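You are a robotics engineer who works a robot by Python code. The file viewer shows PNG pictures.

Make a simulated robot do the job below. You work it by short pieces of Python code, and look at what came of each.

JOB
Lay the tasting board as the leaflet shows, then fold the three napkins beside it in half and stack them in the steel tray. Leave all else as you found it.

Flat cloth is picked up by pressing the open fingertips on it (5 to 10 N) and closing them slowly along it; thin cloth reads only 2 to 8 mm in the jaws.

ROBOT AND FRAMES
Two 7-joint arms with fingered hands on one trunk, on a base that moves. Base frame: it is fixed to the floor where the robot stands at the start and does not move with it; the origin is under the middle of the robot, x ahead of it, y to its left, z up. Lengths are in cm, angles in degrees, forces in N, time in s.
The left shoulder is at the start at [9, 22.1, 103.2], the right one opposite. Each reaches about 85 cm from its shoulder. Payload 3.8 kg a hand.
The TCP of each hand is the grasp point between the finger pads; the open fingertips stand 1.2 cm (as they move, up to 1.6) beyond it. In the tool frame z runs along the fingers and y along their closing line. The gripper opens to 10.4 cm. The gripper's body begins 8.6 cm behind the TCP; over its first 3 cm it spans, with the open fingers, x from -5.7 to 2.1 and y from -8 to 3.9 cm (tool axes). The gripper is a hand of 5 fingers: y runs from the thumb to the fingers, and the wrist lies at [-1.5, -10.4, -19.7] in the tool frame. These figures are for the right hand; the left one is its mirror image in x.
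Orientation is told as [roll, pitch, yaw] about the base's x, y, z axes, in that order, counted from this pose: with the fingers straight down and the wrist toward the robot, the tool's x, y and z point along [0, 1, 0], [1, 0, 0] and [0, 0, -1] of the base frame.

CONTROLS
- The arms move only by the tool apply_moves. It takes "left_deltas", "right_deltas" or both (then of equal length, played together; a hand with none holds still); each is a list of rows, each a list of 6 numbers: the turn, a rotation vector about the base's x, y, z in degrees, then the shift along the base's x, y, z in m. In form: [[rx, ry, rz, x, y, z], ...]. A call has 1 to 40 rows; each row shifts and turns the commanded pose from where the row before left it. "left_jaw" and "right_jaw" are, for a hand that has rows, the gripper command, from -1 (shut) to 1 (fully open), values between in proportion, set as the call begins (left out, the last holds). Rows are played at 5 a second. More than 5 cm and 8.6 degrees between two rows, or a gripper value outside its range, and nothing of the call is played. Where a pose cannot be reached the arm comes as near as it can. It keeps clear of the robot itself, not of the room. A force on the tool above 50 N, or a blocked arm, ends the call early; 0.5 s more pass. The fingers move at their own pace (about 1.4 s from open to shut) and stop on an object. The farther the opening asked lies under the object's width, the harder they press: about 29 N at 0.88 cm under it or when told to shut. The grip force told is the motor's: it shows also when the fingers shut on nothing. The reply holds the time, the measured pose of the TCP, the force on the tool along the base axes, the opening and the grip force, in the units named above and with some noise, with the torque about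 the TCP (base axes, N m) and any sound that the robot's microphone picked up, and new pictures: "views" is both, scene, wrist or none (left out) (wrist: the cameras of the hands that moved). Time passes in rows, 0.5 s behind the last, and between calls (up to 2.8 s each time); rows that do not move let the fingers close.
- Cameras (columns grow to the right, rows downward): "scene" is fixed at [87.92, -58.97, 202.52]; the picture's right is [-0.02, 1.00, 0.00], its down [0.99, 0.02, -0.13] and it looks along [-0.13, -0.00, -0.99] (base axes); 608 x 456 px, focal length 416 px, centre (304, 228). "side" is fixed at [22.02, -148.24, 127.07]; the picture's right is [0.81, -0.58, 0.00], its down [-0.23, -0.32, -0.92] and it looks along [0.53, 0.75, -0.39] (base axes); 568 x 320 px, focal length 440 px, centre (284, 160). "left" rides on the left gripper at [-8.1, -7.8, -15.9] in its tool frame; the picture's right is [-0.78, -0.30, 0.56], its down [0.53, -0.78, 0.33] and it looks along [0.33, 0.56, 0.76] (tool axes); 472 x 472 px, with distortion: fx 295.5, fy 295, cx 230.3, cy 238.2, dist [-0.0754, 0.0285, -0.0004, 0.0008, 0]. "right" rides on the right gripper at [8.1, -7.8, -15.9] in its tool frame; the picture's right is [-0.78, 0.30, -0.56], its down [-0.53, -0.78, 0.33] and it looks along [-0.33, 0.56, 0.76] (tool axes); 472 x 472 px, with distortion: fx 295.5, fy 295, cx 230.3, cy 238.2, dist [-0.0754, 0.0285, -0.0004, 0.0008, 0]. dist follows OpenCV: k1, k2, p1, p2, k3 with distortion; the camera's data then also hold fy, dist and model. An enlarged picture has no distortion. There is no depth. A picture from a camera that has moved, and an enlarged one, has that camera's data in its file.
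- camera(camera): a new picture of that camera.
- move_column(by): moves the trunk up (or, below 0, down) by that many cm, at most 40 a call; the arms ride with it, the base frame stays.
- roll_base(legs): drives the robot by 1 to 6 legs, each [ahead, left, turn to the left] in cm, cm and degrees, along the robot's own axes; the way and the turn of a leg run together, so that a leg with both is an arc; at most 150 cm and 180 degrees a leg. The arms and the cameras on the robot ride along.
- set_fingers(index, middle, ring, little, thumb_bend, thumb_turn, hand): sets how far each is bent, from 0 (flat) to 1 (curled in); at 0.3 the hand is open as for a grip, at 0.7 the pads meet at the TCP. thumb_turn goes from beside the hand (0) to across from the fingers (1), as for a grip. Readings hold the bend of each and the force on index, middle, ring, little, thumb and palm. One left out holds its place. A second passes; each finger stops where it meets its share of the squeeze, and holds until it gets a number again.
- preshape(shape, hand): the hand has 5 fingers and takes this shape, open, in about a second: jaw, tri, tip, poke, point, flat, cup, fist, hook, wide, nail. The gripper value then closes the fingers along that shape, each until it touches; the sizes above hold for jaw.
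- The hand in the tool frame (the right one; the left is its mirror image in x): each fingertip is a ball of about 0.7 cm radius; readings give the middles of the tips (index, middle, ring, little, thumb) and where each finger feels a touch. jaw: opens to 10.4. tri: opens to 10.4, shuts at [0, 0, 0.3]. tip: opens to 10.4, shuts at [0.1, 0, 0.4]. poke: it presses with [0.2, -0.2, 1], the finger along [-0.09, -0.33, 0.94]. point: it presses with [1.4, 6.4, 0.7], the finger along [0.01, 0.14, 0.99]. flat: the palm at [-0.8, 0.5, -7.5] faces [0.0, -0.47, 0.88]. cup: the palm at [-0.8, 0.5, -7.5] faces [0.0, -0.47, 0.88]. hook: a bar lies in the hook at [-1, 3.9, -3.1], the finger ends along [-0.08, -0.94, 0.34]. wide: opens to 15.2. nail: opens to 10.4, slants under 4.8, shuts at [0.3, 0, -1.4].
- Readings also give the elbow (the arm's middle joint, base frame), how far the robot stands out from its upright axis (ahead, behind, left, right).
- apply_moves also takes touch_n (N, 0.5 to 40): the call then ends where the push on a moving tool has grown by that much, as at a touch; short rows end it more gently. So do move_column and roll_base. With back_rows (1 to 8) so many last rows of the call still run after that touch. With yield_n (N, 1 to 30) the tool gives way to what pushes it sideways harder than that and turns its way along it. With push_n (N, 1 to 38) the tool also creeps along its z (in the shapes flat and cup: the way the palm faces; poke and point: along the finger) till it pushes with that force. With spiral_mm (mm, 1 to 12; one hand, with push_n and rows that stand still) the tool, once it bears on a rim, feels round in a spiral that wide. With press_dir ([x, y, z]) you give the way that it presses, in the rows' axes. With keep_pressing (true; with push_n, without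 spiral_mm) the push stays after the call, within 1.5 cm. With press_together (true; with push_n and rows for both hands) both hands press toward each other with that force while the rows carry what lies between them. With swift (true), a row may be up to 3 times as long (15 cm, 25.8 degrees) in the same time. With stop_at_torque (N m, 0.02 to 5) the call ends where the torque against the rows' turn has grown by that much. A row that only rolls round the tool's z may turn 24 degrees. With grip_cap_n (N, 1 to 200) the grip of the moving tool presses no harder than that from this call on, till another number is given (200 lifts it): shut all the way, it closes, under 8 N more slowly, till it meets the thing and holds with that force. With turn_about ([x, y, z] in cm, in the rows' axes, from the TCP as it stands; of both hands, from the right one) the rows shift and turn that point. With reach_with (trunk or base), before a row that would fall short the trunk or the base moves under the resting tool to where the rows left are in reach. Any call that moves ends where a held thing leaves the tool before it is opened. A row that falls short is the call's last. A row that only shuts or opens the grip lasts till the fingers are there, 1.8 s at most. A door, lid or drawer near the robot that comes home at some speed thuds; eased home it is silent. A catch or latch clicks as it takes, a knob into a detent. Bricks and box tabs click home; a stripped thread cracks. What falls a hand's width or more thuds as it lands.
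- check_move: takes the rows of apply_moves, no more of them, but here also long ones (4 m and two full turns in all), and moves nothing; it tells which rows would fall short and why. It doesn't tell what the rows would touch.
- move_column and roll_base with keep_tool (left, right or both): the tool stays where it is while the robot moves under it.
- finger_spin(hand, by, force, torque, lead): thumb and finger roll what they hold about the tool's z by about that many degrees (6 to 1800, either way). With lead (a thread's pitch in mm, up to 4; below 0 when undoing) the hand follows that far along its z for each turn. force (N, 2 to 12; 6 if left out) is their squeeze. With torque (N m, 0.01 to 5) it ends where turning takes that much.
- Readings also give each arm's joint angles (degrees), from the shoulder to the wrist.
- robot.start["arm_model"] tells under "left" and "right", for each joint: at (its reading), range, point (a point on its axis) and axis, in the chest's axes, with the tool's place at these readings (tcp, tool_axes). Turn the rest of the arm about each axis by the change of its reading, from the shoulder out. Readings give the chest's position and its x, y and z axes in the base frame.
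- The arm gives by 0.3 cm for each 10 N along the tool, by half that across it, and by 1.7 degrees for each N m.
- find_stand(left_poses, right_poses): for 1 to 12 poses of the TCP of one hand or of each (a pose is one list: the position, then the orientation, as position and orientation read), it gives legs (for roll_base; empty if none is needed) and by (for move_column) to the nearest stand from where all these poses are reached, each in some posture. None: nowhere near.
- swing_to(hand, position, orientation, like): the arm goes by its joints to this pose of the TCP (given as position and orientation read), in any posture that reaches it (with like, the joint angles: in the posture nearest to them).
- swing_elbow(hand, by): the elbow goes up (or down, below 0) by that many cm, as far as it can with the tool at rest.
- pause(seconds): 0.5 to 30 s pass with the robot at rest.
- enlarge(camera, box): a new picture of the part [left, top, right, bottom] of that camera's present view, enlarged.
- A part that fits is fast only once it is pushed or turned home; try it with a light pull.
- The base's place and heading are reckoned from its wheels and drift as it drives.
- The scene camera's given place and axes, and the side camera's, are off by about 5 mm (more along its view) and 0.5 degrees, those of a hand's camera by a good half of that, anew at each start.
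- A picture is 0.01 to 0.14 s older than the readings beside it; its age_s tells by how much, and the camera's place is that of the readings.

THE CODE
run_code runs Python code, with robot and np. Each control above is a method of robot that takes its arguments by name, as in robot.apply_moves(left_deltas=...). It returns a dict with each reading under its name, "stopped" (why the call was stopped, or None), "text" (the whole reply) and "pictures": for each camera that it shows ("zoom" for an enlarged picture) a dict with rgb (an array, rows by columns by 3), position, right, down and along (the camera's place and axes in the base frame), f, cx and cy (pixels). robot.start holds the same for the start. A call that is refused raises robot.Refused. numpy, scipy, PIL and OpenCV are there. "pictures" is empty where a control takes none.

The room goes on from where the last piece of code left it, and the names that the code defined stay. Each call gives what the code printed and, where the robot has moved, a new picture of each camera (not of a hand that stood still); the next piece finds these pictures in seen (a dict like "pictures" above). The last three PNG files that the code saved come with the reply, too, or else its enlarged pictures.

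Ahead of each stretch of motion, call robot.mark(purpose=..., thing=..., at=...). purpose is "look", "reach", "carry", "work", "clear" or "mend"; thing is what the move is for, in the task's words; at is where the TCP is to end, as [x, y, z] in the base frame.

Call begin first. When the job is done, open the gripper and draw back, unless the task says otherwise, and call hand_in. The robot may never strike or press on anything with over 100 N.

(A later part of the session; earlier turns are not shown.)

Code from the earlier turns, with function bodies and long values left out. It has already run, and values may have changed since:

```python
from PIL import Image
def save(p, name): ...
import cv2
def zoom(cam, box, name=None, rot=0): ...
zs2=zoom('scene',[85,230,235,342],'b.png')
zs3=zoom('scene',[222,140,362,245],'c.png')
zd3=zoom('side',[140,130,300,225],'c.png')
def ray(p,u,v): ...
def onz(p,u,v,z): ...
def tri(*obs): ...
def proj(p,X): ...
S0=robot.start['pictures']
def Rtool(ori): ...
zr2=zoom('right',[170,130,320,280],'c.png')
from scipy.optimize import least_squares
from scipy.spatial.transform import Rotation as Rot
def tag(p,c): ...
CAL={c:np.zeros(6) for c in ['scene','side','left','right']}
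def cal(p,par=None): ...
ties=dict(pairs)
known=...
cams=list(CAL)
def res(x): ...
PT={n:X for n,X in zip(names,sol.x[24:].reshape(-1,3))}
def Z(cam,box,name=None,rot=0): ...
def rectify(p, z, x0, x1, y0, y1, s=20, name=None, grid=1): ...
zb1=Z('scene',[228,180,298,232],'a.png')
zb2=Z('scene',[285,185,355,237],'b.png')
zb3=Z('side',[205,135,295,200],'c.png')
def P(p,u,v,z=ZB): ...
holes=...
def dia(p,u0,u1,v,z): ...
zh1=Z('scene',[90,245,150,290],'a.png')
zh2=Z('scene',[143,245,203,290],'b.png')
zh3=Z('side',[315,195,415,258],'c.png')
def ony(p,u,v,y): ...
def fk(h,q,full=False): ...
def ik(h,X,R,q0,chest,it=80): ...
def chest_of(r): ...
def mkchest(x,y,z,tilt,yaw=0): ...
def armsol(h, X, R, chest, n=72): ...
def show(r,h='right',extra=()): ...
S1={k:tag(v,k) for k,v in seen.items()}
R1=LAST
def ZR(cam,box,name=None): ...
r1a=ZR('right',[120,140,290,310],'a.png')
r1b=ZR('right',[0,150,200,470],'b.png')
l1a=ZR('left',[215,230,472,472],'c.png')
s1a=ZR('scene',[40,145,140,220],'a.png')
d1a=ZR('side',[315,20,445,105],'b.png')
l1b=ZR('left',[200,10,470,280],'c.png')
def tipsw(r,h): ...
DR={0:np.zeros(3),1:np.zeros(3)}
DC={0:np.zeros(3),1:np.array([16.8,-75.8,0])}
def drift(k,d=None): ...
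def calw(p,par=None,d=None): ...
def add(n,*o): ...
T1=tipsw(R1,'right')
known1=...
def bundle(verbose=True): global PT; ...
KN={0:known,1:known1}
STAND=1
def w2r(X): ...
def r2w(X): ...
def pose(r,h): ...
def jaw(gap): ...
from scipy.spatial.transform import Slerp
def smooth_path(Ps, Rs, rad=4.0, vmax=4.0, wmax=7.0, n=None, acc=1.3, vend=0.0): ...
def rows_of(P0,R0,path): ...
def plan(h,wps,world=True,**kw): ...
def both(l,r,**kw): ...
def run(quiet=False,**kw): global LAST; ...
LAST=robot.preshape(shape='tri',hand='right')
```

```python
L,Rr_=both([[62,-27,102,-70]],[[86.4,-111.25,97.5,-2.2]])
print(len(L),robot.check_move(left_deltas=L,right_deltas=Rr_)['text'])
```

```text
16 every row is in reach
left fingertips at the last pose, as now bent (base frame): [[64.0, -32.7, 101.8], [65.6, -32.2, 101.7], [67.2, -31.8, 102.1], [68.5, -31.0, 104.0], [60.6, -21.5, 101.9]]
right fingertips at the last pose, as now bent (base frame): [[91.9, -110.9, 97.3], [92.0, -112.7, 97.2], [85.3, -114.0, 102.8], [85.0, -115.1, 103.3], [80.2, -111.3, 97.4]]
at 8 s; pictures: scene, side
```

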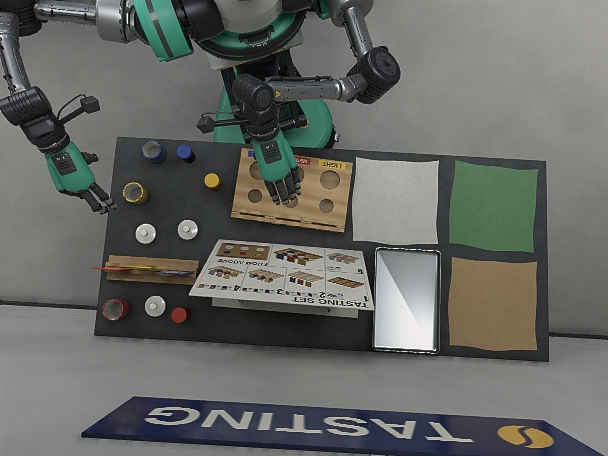

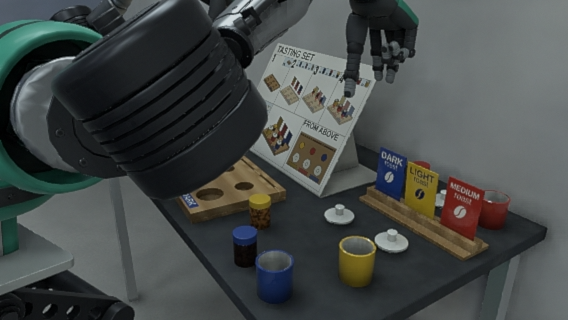

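```python
robot.mark(purpose='reach',thing='the red MEDIUM card',at=[86.4,-111.25,97.5])
r=run(left_deltas=L,right_deltas=Rr_,right_jaw=jaw(3.0)); R2=r
print(r['right_fingertips'],r['chest position'])
def ZH(cam,box,name=None):
    p=ZR(cam,box,name); p['stand']=STAND; return p
def around(cam,X,half,name=None):
    p=tag(robot.camera(camera=cam)['pictures'][cam],cam); p['stand']=STAND
    u,v=proj(calw(p),X)[0]; H,W=p['rgb'].shape[:2]; hw=half; hh=half*H/W
    u=np.clip(u,hw,W-hw); v=np.clip(v,hh,H-hh)
    return ZH(cam,[int(u-hw),int(v-hh),int(u+hw),int(v+hh)],name)
def overlay(p,pts,name,lines=(),scale=2):
    im=cv2.resize(np.ascontiguousarray(p['rgb']),None,fx=scale,fy=scale,interpolation=cv2.INTER_CUBIC); q=calw(p)
    f=lambda uv:tuple(int(round(a*16)) for a in ((np.array(uv)+0.5)*scale-0.5))
    for X in pts:
        uv=proj(q,X)[0]
        if np.abs(uv).max()<3000: cv2.circle(im,f(uv),40,(0,255,0),1,cv2.LINE_AA,4)
    for Ln in lines:
        uv=proj(q,Ln)
        if np.abs(uv).max()<5000: cv2.polylines(im,[np.array([f(a) for a in uv],np.int32)],False,(0,255,255),1,cv2.LINE_AA,4)
    Image.fromarray(im).save(name)
r2a=around('right',[86.5,-106,92],95)
d2a=around('side',[86.5,-108,94],70)
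tw=[r2w(t) for t in tipsw(r,'right')]
cp=[PT[n] for n in PT if 'card' in n or 'knob' in n]
overlay(r2a,cp+tw,'a.png'); overlay(d2a,cp+tw,'b.png')
```

```text
time 11.6 | stopped None | position [62.72, -27.07, 102.04] | orientation [0.2, -0.1, -70.4] | force [-0.5, -0.6, -0.2] | moment [-0.05, 0.01, 0.03] | finger_gap 10.37 | grip_force 0.0 | finger forces [0.1, 0.1, 0.0, 0.1, 0.1, 0.1] | joint angles [91.3, 39.2, -48.0, 48.2, 98.0, -106.6, -76.2] | elbow [31.95, -29.57, 111.08]
   world [ 62.25 -26.97 102.04]
time 11.6 | stopped None | position [86.12, -111.55, 97.54] | orientation [0.3, 0.2, -2.6] | force [1.1, 0.4, -0.2] | moment [-0.01, -0.02, -0.01] | finger_gap 2.99 | grip_force 0.1 | finger forces [0.0, 0.0, 0.1, 0.1, 0.1, 0.0] | joint angles [55.2, 83.1, -33.1, 85.3, 70.8, -67.8, 22.5] | elbow [44.3, -119.93, 110.51]
   world [  86.42 -111.24   97.54]
[[0.94, 2.18, 0.42], [-0.89, 2.12, 0.39], [-2.45, -0.75, -5.61], [-3.65, -0.86, -6.09], [-0.04, -2.33, 0.36]] [18.58, -75.2, 113.2]
at 12 s; pictures: scene, right, left, side, a.png, b.png
```

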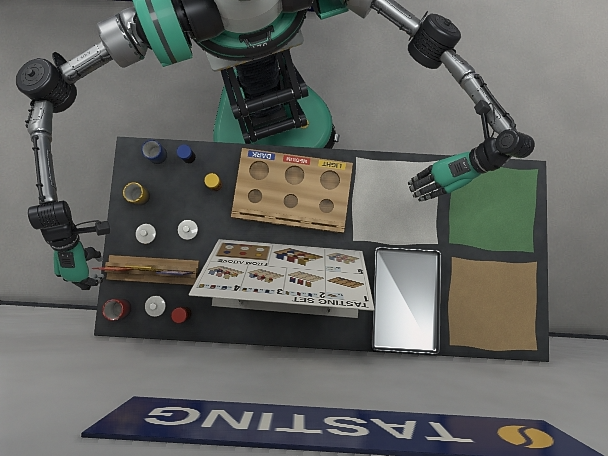

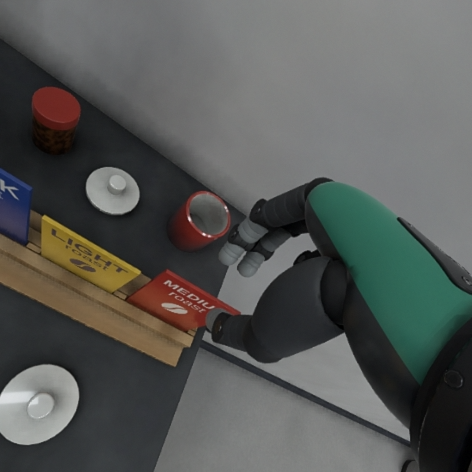

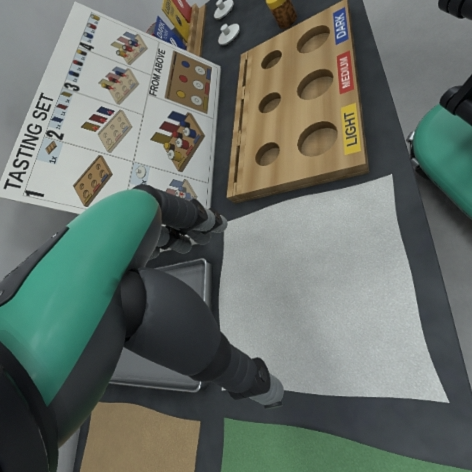

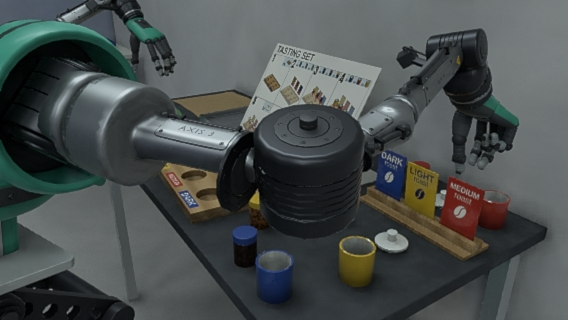

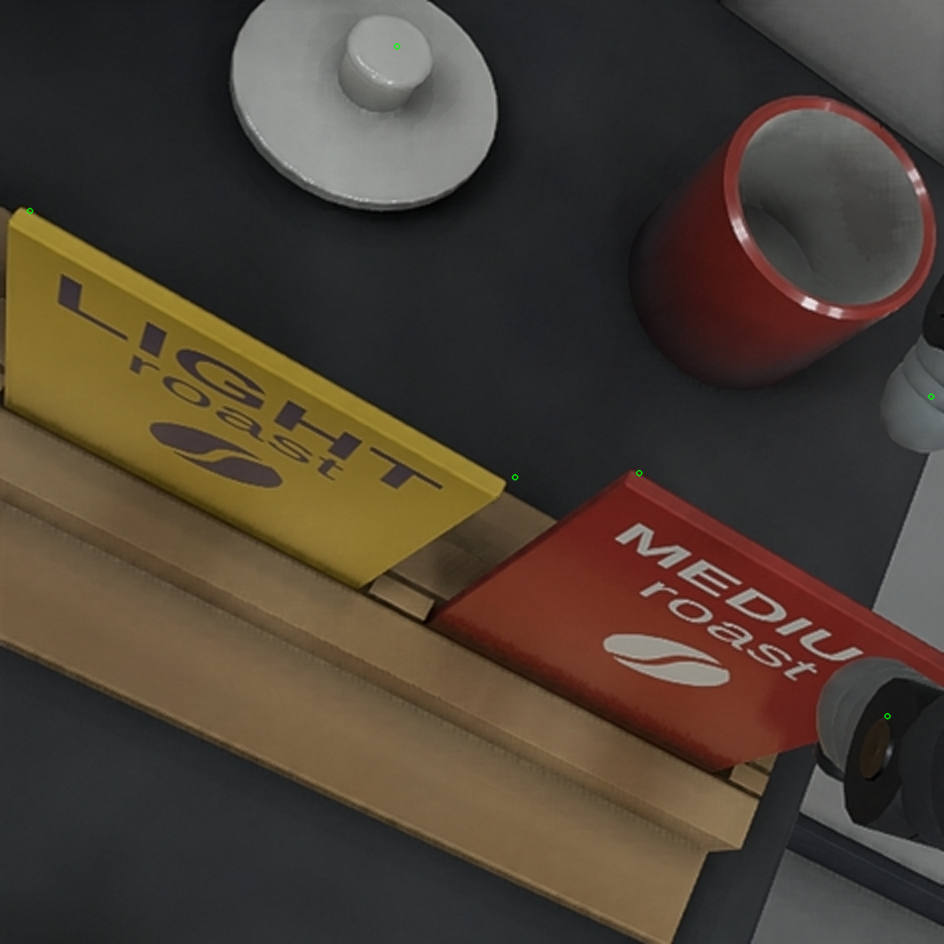

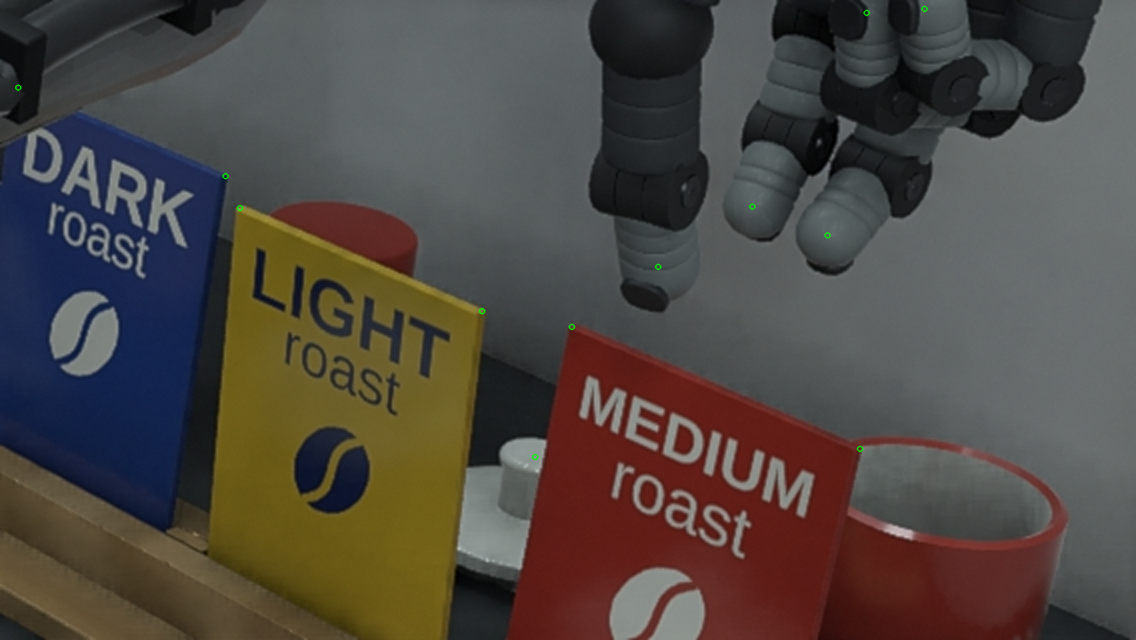

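```python
h2=lambda u,v:((u+.5)/2-.5,(v+.5)/2-.5)
add('yellow card TL',(r2a,*h2(18,213))); add('yellow card TR',(r2a,*h2(503,488))); add('red card TL',(r2a,*h2(629,477)))
add('lidC knob',(r2a,*h2(389,52))); add('red cup top',(r2a,*h2(829.5,207)))
T2=tipsw(R2,'right')
KN[1]=known1+[(T2[0],d2a,*h2(757,208)),(T2[1],d2a,*h2(830,236)),(T2[4],d2a,*h2(660,265))]
bundle(False)
for n in PT:
    if 'card' in n or 'board' in n: print(n,PT[n])
c=(PT['red card TL']+PT['red card TR'])/2
robot.mark(purpose='reach',thing='the red MEDIUM card',at=[c[0]-.45,c[1],c[2]-1])
r=run(right_deltas=plan('right',[[c[0]-.45,c[1],c[2]-1.0,-2.2]],vmax=2))
r=run(right_deltas=[[0]*6]*4,right_jaw=-1); print(r['right_fingertips'])
d=around('side',[86.5,-111,91],60,'a.png')
```

```text
scene [-0.47  0.17 -0.03 -0.23  0.25 -1.12]
side [-0.03 -0.05 -0.19 -0.13  0.09  0.09]
left [ 0.06  0.13  0.11  0.01 -0.    0.22]
right [-0.54 -0.56 -0.09 -0.12  0.18 -0.12]
drift {0: array([0., 0., 0.]), 1: array([-0.04, -0.23,  0.51])}
[[2.1, -1.3], [3.2, 0.4], [1.8, 5.2], [0.9, -0.6], [-1.3, -1.6], [-2.2, 1.5]]
[[-2.7, 0.4], [0.3, 1.7], [-1.5, 1.0], [1.1, -0.3], [1.5, 0.2], [-3.0, -1.0], [-1.2, -6.1], [-1.3, -0.5], [-0.0, -0.0], [0.1, 1.3]]
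board near-right top [ 50.09 -78.04  84.33]
board near-left top [ 53.81 -45.2   84.34]
board far-left top [ 74.54 -47.57  84.33]
board far-right top [ 70.73 -80.37  84.35]
red card TR [  86.65 -114.6    93.76]
red card TL [  86.84 -107.64   93.78]
yellow card TR [  85.85 -106.03   93.8 ]
yellow card TL [ 86.08 -99.11  93.81]
blue card TR [ 87.36 -97.58  93.77]
blue card TL [ 87.59 -90.66  93.79]
board h jar blue [ 64.44 -73.63  84.34]
board h jar red [ 65.66 -63.2   84.34]
board h jar yellow [ 66.89 -52.74  84.34]
board h cup red [ 57.92 -62.3   84.34]
board h cup blue [ 56.7  -72.74  84.34]
time 12.9 | stopped None | position [86.19, -111.61, 92.96] | orientation [-0.3, -0.3, -2.6] | force [0.2, 0.2, -0.5] | moment [-0.01, -0.03, 0.04] | finger_gap 2.99 | grip_force 0.0 | finger forces [0.0, 0.0, 0.1, 0.0, 0.0, 0.0] | joint angles [49.3, 84.8, -35.9, 86.5, 70.4, -59.4, 25.4] | elbow [43.63, -120.42, 110.64]
   world [  86.47 -111.23   92.96]
time 15.2 | stopped None | position [86.24, -111.71, 92.73] | orientation [-0.3, -0.3, -2.5] | force [0.1, 0.8, -0.1] | moment [-0.02, -0.03, 0.0] | finger_gap 0.0 | grip_force 28.9 | finger forces [13.7, 14.7, 0.0, 0.1, 28.1, 0.0] | joint angles [49.3, 84.8, -35.9, 86.5, 70.5, -59.3, 25.2] | elbow [43.63, -120.42, 110.64]
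   world [  86.52 -111.33   92.73]
[[0.75, 0.6, 0.42], [-0.74, 0.59, 0.4], [-2.49, -0.73, -6.18], [-3.61, -0.82, -6.66], [0.06, -0.45, 0.29]]
at 15 s; pictures: scene, right, side, a.png
```

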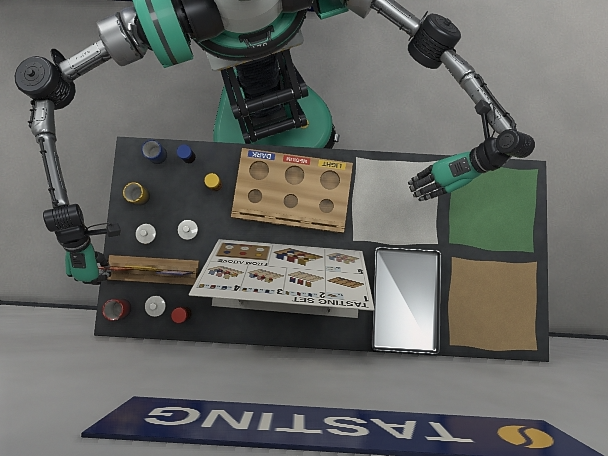

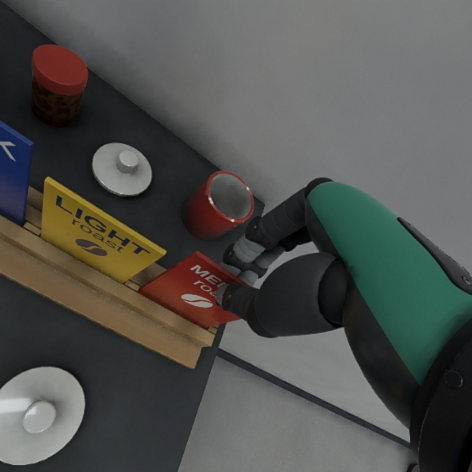

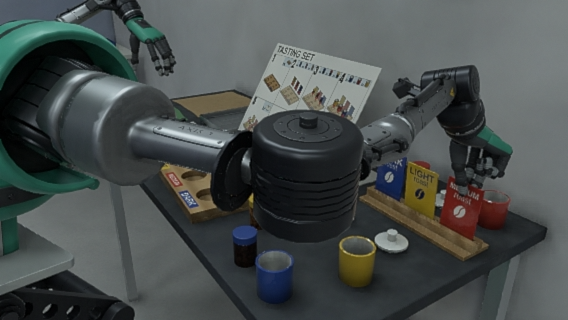

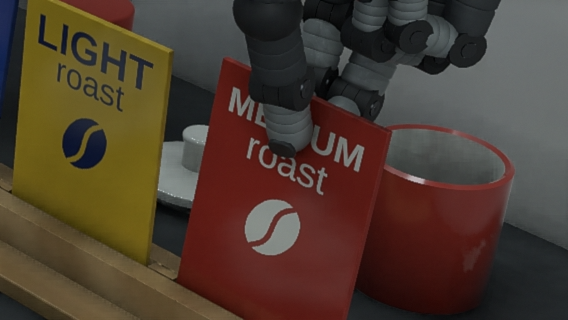

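```python
CMD={'left':pose(R2,'left'),'right':(w2r([c[0]-.45,c[1],c[2]-1.0]),drift(1)[0].T@Rtool([0,0,-2.2]))}
def plan(h,wps,world=True,**kw):
    P0,R0=CMD[h]; Ps=[P0];Rs=[R0]
    for w in wps:
        if isinstance(w,tuple): X,R=w2r(w[0]),drift(STAND)[0].T@w[1]
        else:
            X=w2r(w[:3])
            if len(w)==3: R=Rs[-1]
            else: R=drift(STAND)[0].T@Rtool([0,0,w[3]] if len(w)==4 else list(w[3:6]))
        Ps.append(X);Rs.append(R)
    return rows_of(P0,R0,smooth_path(Ps,Rs,**kw))
def cmdw(h): return r2w(CMD[h][0]),drift(STAND)[0]@CMD[h][1]
def posew(r,h): P_,R_=pose(r,h); return r2w(P_),drift(STAND)[0]@R_
def run(quiet=False,**kw):
    global LAST
    r=robot.apply_moves(**kw); LAST=r
    for h in('left','right'):
        rows=kw.get(h+'_deltas')
        if rows is None: continue
        P_,R_=CMD[h]
        for w in rows: P_=P_+100*np.array(w[3:]); R_=Rot.from_rotvec(np.radians(w[:3])).as_matrix()@R_
        CMD[h]=(P_,R_)
        if r['stopped'] or any(k in kw for k in('push_n','yield_n')): CMD[h]=pose(r,h)
        if not quiet: show(r,h); print('   world',r2w(r[h+'_position']),'cmd',r2w(P_))
    extra=[l for l in r['text'].split('\n') if l.split(':')[0] not in r]
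    if extra: print(extra)
    for k in r:
        if k not in robot.start: print(k,r[k])
    return r
ZB=84.34
def slots():
    a,b=calw(zb1),calw(zb2)
    E={'blue':(onz(a,102,290,ZB),onz(a,318,321,ZB)),'red':(onz(a,414,334,ZB),onz(b,135,320,ZB)),'yellow':(onz(b,230,333,ZB),onz(b,447,364,ZB))}
    return E
SL=slots(); print(SL)
d=SL['yellow'][1]-SL['blue'][0]; BYAW=-np.degrees(np.arctan2(d[0],d[1])); print(BYAW)
s=(SL['red'][0]+SL['red'][1])/2
robot.mark(purpose='carry',thing='the red MEDIUM card',at=[s[0],s[1],96.2])
x,y,_=cmdw('right')[0]
rows=plan('right',[[x,y,97.3],[76,-104,98.5],[71.5,-84,98.3,BYAW],[s[0],s[1],96.2,BYAW]],rad=[1.5,6,6],acc=0.8)
print(len(rows),robot.check_move(right_deltas=rows)['text'])
r=run(right_deltas=rows)
ra=around('right',[s[0],s[1],87],75,'a.png'); la=around('left',[s[0],s[1],88],45,'b.png'); sa=around('scene',[s[0],s[1],86],45,'c.png')
```

```text
{'blue': (array([ 69.58, -77.89,  84.34]), array([ 70.46, -70.64,  84.34])), 'red': (array([ 70.82, -67.43,  84.34]), array([ 71.65, -60.2 ,  84.34])), 'yellow': (array([ 72.01, -57.02,  84.34]), array([ 72.89, -49.78,  84.34]))}
-6.725632494601381
20 every row is in reach
right fingertips at the last pose, as now bent (base frame): [[72.1, -63.4, 95.9], [71.9, -64.9, 95.9], [70.3, -66.4, 102.5], [70.1, -67.5, 103.0], [70.9, -64.0, 96.0]]
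time 19.7 | stopped None | position [71.47, -63.85, 96.16] | orientation [-0.2, -0.1, -7.0] | force [0.6, 0.4, -0.3] | moment [0.01, 0.02, 0.01] | finger_gap 0.0 | grip_force 29.0 | finger forces [11.3, 15.6, 0.1, 0.0, 26.7, 0.0] | joint angles [85.5, 26.0, -68.7, 101.1, 41.1, -108.3, 85.6] | elbow [58.43, -95.5, 106.89]
   world [ 71.32 -63.6   96.16] cmd [ 71.24 -63.81  96.2 ]
right_touch [[0.83, 0.33, 0.32], [-0.9, 0.21, 0.42], None, None, [-0.07, -0.09, 0.3]]
right joints allow a turn about the tool's z of [110.0, -180.0]
at 20 s; pictures: scene, right, side, a.png, b.png, c.png
```

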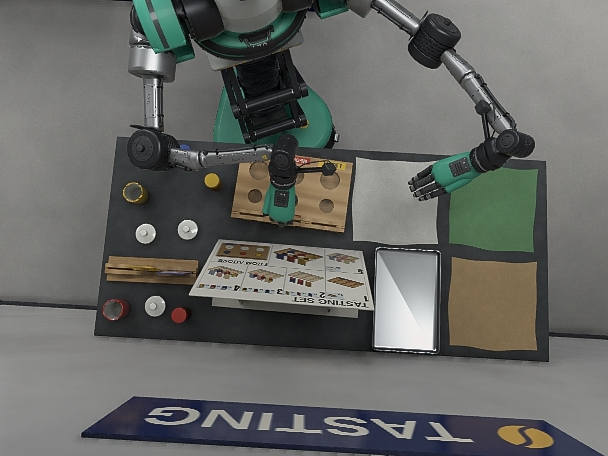

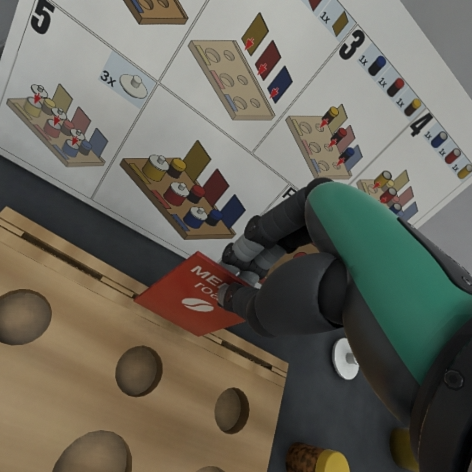

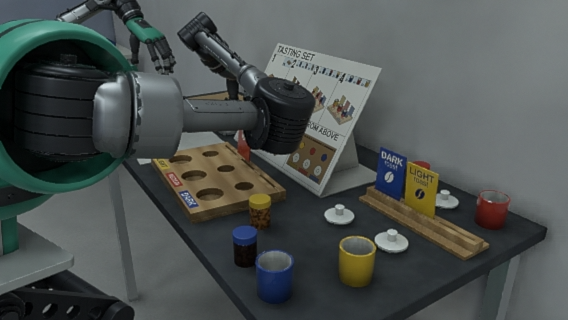

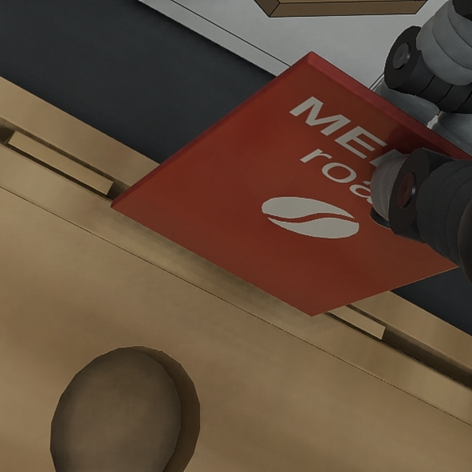

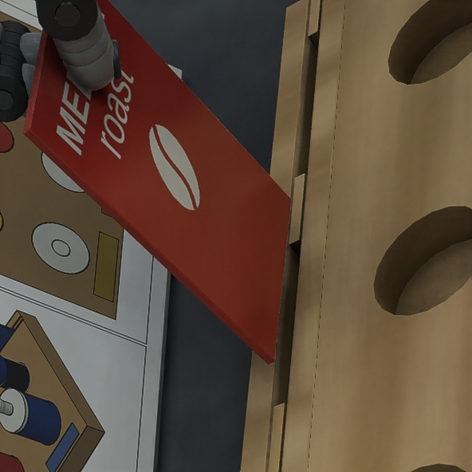

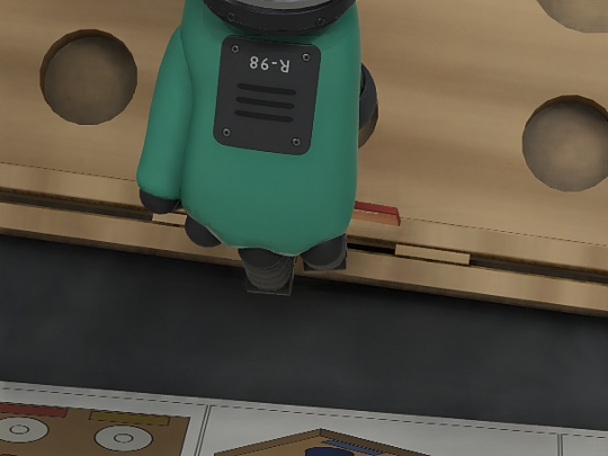

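```python
R3=LAST
a_,b_=calw(zb1),calw(zb2)
SPC={'s0':[onz(a_,*p,ZB) for p in [(33,274),(103,284),(101,297),(31,288)]],
's1':[onz(a_,*p,ZB) for p in [(319,314),(415,327),(413,341),(317,327)]],
's2':[onz(b_,*p,ZB) for p in [(136,313),(231,326),(229,340),(134,327)]],
's3':[onz(b_,*p,ZB) for p in [(448,357),(519,366),(518,380),(446,371)]]}
def circ(c,r,z=None,n=48):
    t=np.linspace(0,2*np.pi,n); return np.stack([c[0]+r*np.cos(t),c[1]+r*np.sin(t),np.full(n,c[2] if z is None else z)],1)
HO={k:onz(calw(zs3),u,v,ZB) for k,(u,v,r_) in holes.items()}
def boardlines():
    return [np.array(v+[v[0]]) for v in SPC.values()]+[circ(c_,2.1 if k.startswith('jar') else 2.875) for k,c_ in HO.items()]
overlay(ra,[],'a.png',boardlines()); overlay(la,[],'b.png',boardlines()); overlay(sa,[],'c.png',boardlines())
print(SPC)
```

```text
{'s0': [array([ 69.09, -80.22,  84.34]), array([ 69.37, -77.87,  84.34]), array([ 69.81, -77.92,  84.34]), array([ 69.56, -80.26,  84.34])], 's1': [array([ 70.22, -70.62,  84.34]), array([ 70.59, -67.4 ,  84.34]), array([ 71.06, -67.45,  84.34]), array([ 70.66, -70.67,  84.34])], 's2': [array([ 71.41, -60.17,  84.34]), array([ 71.78, -56.99,  84.34]), array([ 72.25, -57.05,  84.34]), array([ 71.88, -60.23,  84.34])], 's3': [array([ 72.65, -49.75,  84.34]), array([ 72.9 , -47.38,  84.34]), array([ 73.37, -47.41,  84.34]), array([ 73.13, -49.81,  84.34])]}
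at 20 s; pictures: a.png, b.png, c.png
```

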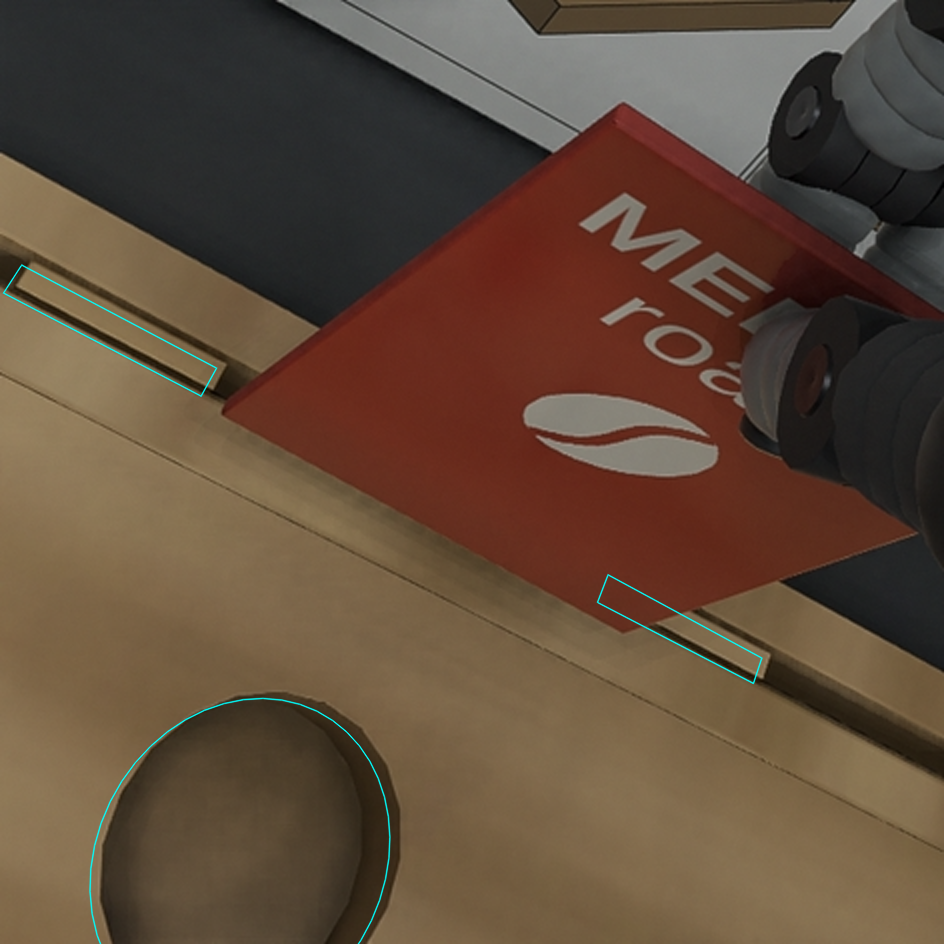

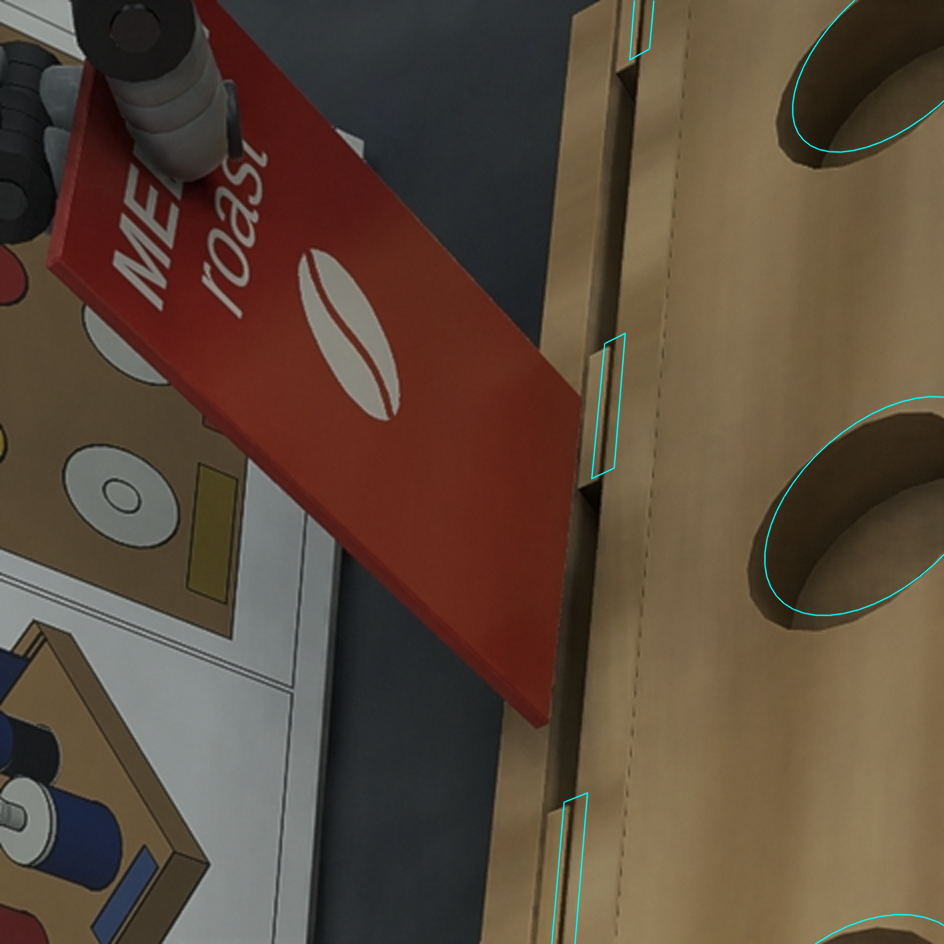

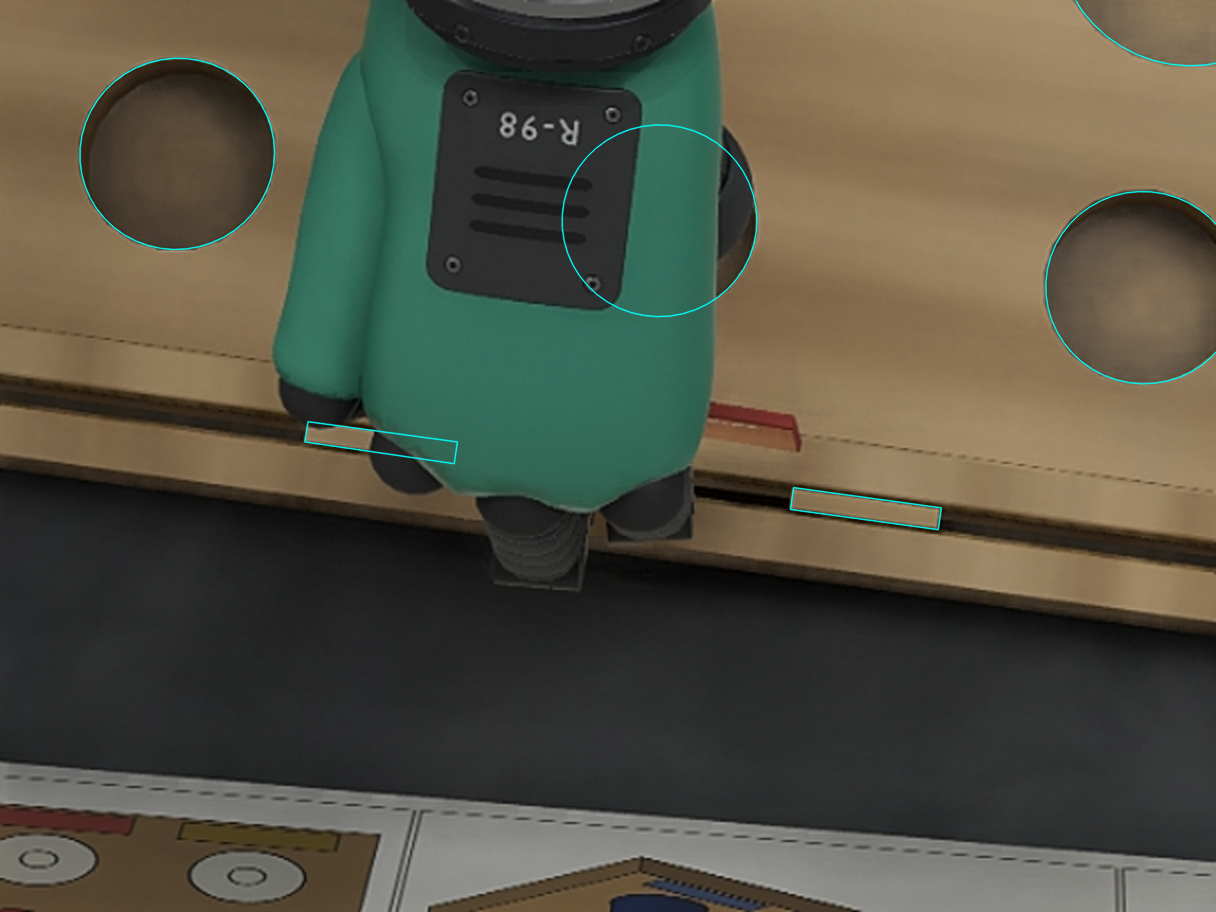

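```python
def sh(p,du,dv):
    q=calw(p); q['cx']=q['cx']+du/2; q['cy']=q['cy']+dv/2; return q
bn=np.array([np.cos(np.radians(BYAW)),np.sin(np.radians(BYAW)),0]); bt=np.array([-bn[1],bn[0],0])
def cardpose(qr,ql,BL,BR,TL,s):
    out={}
    for n,(a,b) in dict(BL=BL,BR=BR,TL=TL).items():
        X,e=tri((qr,*h2(*a)),(ql,*h2(*b))); out[n]=X
        print(n,X,e,'in slot axes',np.array([(X-s)@bn+0.15,(X-s)@bt,X[2]-ZB]))
    print('w',np.linalg.norm(out['BL']-out['BR']),'h',np.linalg.norm(out['BL']-out['TL']))
    return out
qr=sh(ra,9,-5); ql=sh(la,-16,13)
cpz=cardpose(qr,ql,((223,413),(549,723)),((623,633),(581,401)),((616,121),(62,262)),s)
for n,uv in [('BL',(799,450)),('TL',(794,427))]:
    X=onz(calw(sa),*h2(*uv),cpz[n][2]); print(n,'scene',np.array([(X-s)@bn-0.15,(X-s)@bt]))
```

```text
BL [ 70.71 -60.09  86.17] [0.01, 0.01] in slot axes [-0.8   3.64  1.83]
BR [ 69.76 -66.94  86.24] [0.02, 0.02] in slot axes [-0.94 -3.28  1.9 ]
TL [ 71.99 -60.27  96.97] [0.04, 0.04] in slot axes [ 0.49  3.61 12.63]
w 6.923662948654769 h 10.874427959890857
BL scene [-0.95  3.7 ]
TL scene [0.2  3.81]
at 20 s; pictures: none, as the robot has not moved
```

```python
def correct(h,pivot,target,rv):
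    # move so that world point pivot goes to target, turning by rotvec rv (deg) about it
    Pc,Rc=cmdw(h); Pm,Rm=posew(LAST,h); dR=Rot.from_rotvec(np.radians(rv)).as_matrix()
    Pn=np.array(target)+dR@(Pm-np.array(pivot))
    return (Pn,dR@Rm)
bot=s+bn*(-0.94)+bt*0.2+np.array([0,0,1.86])
tg=correct('right',bot,s+[0,0,0.45],bt*(-6.0)+np.array([0,0,1.1])+bn*0.3)
Pm,Rm=posew(LAST,'right'); botT=Rm.T@(bot-Pm); print('card bottom in tool',botT)
robot.mark(purpose='carry',thing='the red MEDIUM card',at=[float(a) for a in tg[0]])
r=run(right_deltas=plan('right',[tg],vmax=1.0,wmax=2.5,acc=0.5))
ra=around('right',[s[0],s[1],86],65); la=around('left',[s[0],s[1],88],45); sa=around('scene',[s[0],s[1],86],45)
overlay(ra,[],'a.png',boardlines()); overlay(la,[],'b.png',boardlines()); overlay(sa,[],'c.png',boardlines())
```

```text
card bottom in tool [ 0.02 -1.02  9.96]
time 21.2 | stopped None | position [71.23, -63.97, 94.98] | orientation [-0.1, -6.3, -6.1] | force [0.8, 0.5, 0.0] | moment [0.03, 0.02, -0.01] | finger_gap 0.0 | grip_force 29.1 | finger forces [11.8, 16.5, 0.0, 0.1, 28.5, 0.0] | joint angles [84.2, 27.4, -72.3, 105.7, 34.6, -107.1, 88.2] | elbow [58.31, -96.21, 106.31]
   world [ 71.09 -63.72  94.98] cmd [ 71.19 -63.83  94.8 ]
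right_touch [[0.98, 0.04, 0.34], [-0.81, 0.22, 0.41], None, None, [-0.02, -0.05, 0.34]]
right joints allow a turn about the tool's z of [100.0, -230.0]
at 21 s; pictures: scene, right, side, a.png, b.png, c.png
```

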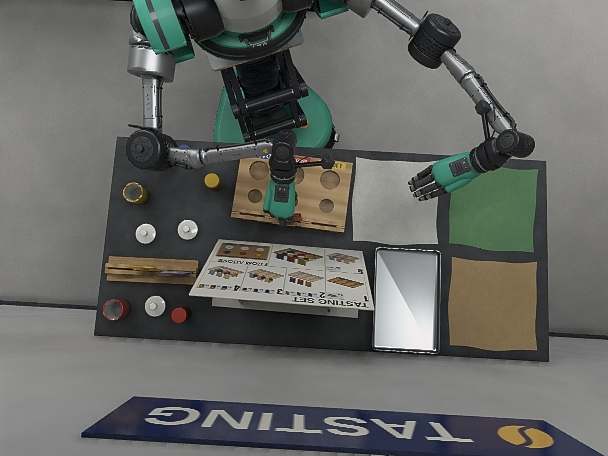

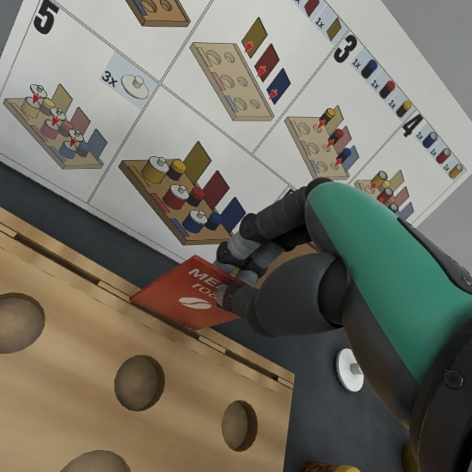

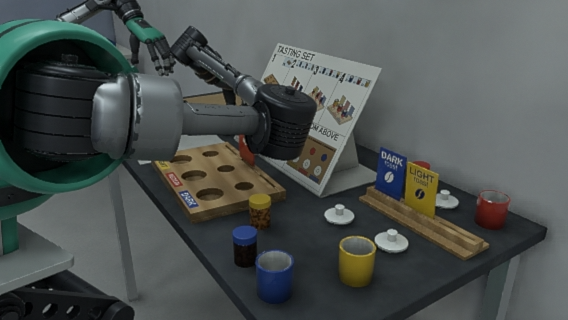

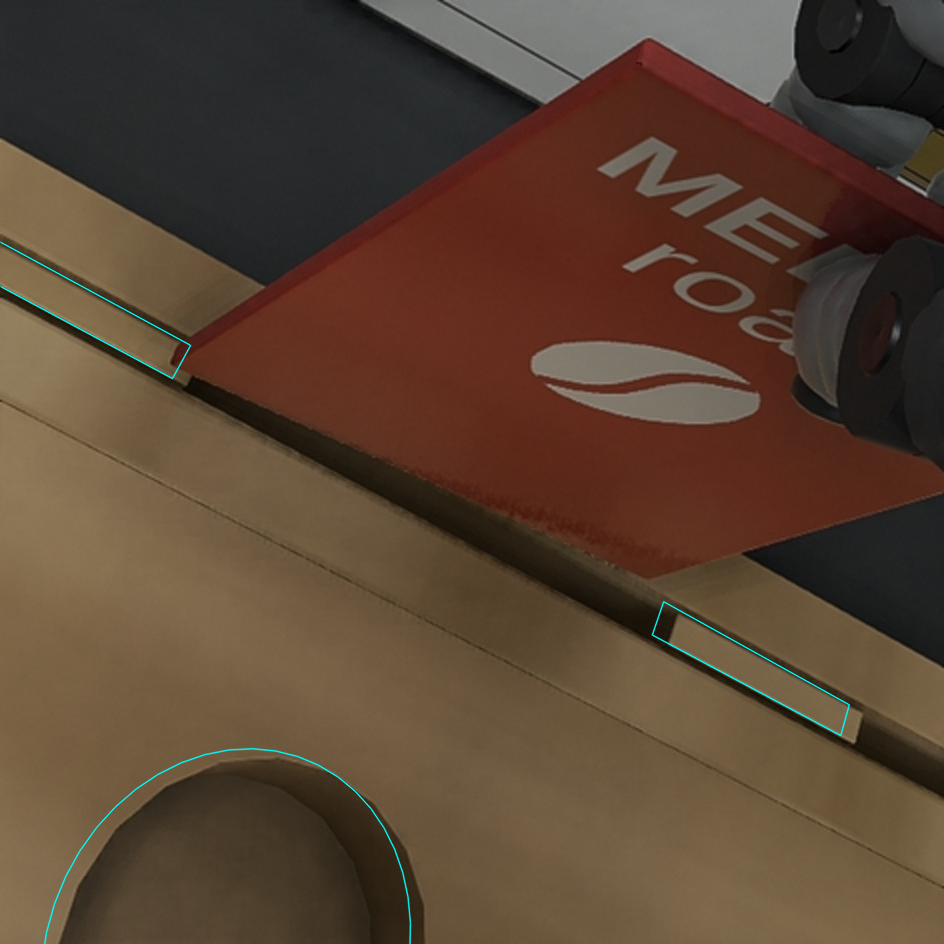

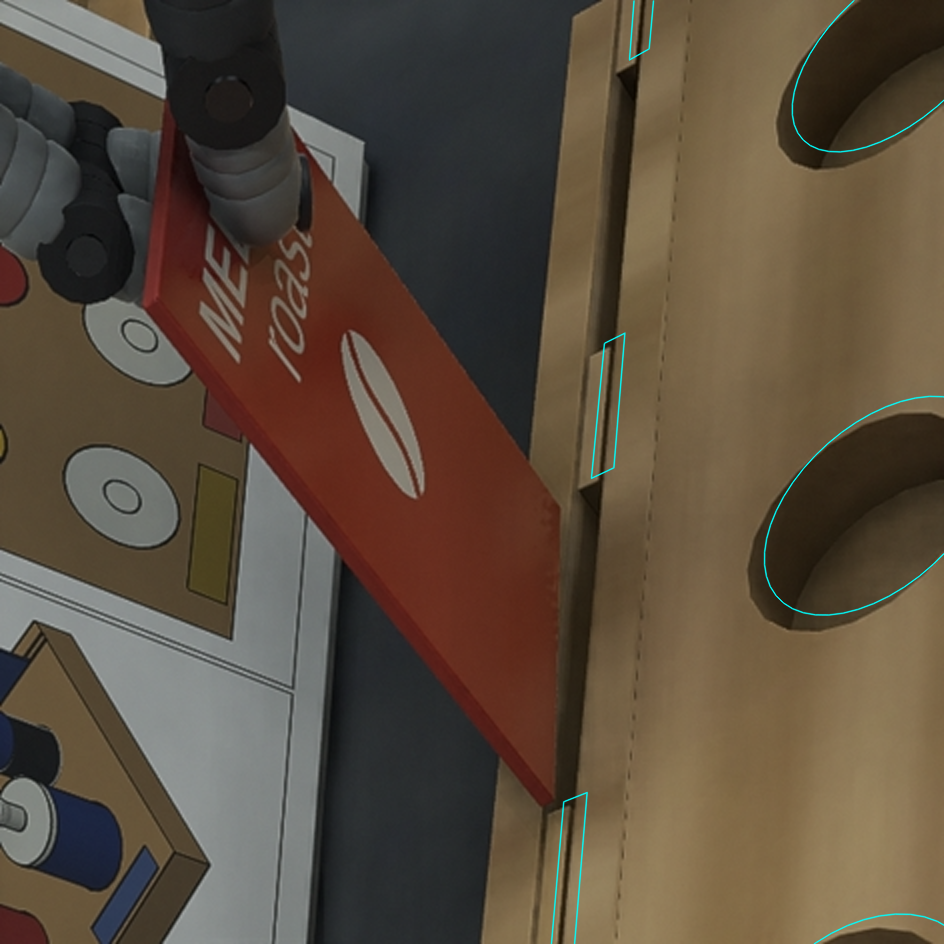

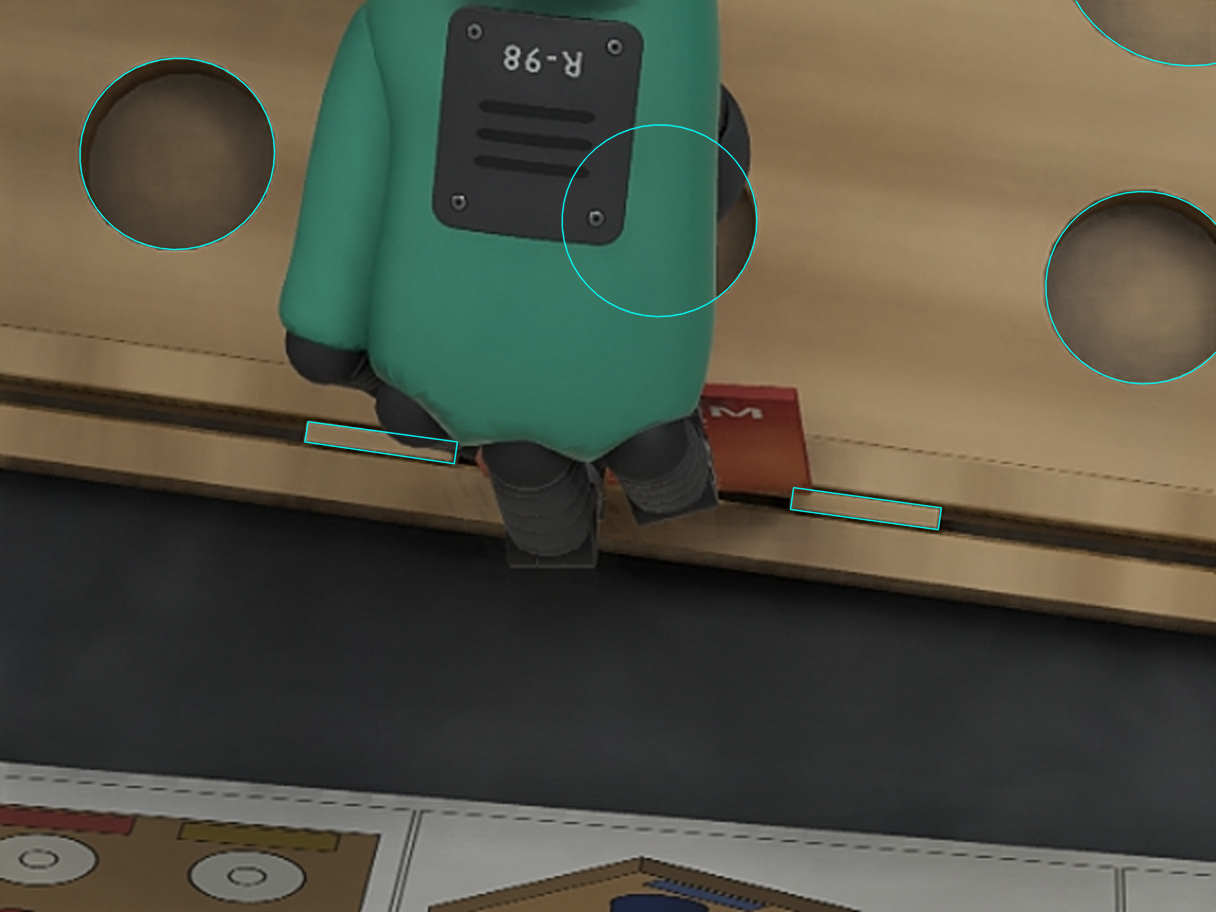

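```python
qr=sh(ra,13,9); ql=sh(la,-16,13)
cpz=cardpose(qr,ql,((171,366),(555,800)),((650,578),(560,507)),((641,62),(159,301)),s)
for n,uv in [('BL',(810,489)),('TL',(797,402))]:
    X=onz(calw(sa),*h2(*uv),cpz[n][2]); print(n,'scene',np.array([(X-s)@bn-0.15,(X-s)@bt]))
print(LAST['right_fingertips'],R3['right_fingertips'],LAST['right_bend'],R3['right_bend'])
```

```text
BL [ 71.38 -59.79  84.92] [0.01, 0.01] in slot axes [-0.18  4.01  0.58]
BR [ 71.19 -66.78  84.7 ] [0.01, 0.01] in slot axes [ 0.46 -2.95  0.36]
TL [ 71.24 -60.25  95.74] [0.04, 0.04] in slot axes [-0.26  3.54 11.4 ]
w 6.995096509394742 h 10.829764872446848
BL scene [-0.34  4.02]
TL scene [-0.48  3.76]
[[1.1, 0.54, 0.26], [-0.77, 0.63, 0.44], [-2.54, -0.37, -6.54], [-3.68, -0.57, -6.98], [-0.12, -0.56, 0.31]] [[0.8, 0.69, 0.43], [-0.94, 0.55, 0.37], [-2.54, -0.37, -6.54], [-3.68, -0.57, -6.98], [-0.06, -0.49, 0.27]] [0.7, 0.7, 1.0, 1.0, 0.7, 1.0] [0.7, 0.7, 1.0, 1.0, 0.7, 1.0]
at 21 s; pictures: none, as the robot has not moved
```

```python
bot=s+bn*0.08+bt*0.53+np.array([0,0,0.47])
tg=correct('right',bot,s+[0,0,0.45],bt*(0.5)+np.array([0,0,-5.4])+bn*(-1.9))
r=run(right_deltas=plan('right',[tg],vmax=1.0,wmax=2.5,acc=0.5)+[[0]*6]*2,grip_cap_n=10,right_jaw=-1); print(r['right_fingertips'])
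def look3(s):
    global ra,la,sa
    ra=around('right',[s[0],s[1],86],65); la=around('left',[s[0],s[1],88],48); sa=around('scene',[s[0],s[1],86],45)
    overlay(ra,[],'a.png',boardlines()); overlay(la,[],'b.png',boardlines()); overlay(sa,[],'c.png',boardlines())
look3(s)
```

```text
time 22.5 | stopped None | position [71.38, -63.98, 95.05] | orientation [-2.2, -6.0, -11.3] | force [0.8, -0.2, -0.8] | moment [-0.02, -0.02, -0.01] | finger_gap 0.0 | grip_force 10.0 | finger forces [4.4, 5.8, 0.0, 0.0, 10.4, 0.0] | joint angles [85.1, 23.9, -72.7, 101.8, 34.6, -112.2, 90.4] | elbow [58.28, -94.42, 106.43]
   world [ 71.24 -63.73  95.05] cmd [ 71.05 -63.89  94.97]
left_mean force [-0.47, 0.07, 0.03]
right_mean force [0.25, 0.05, -0.09]
right_touch [[0.89, 0.22, 0.37], [-0.83, 0.04, 0.38], None, None, [-0.11, -0.09, 0.38]]
right joints allow a turn about the tool's z of [100.0, -230.0]
[[0.89, 0.67, 0.42], [-0.85, 0.64, 0.38], [-2.54, -0.37, -6.54], [-3.68, -0.57, -6.98], [-0.09, -0.64, 0.38]]
at 23 s; pictures: scene, right, side, a.png, b.png, c.png
```

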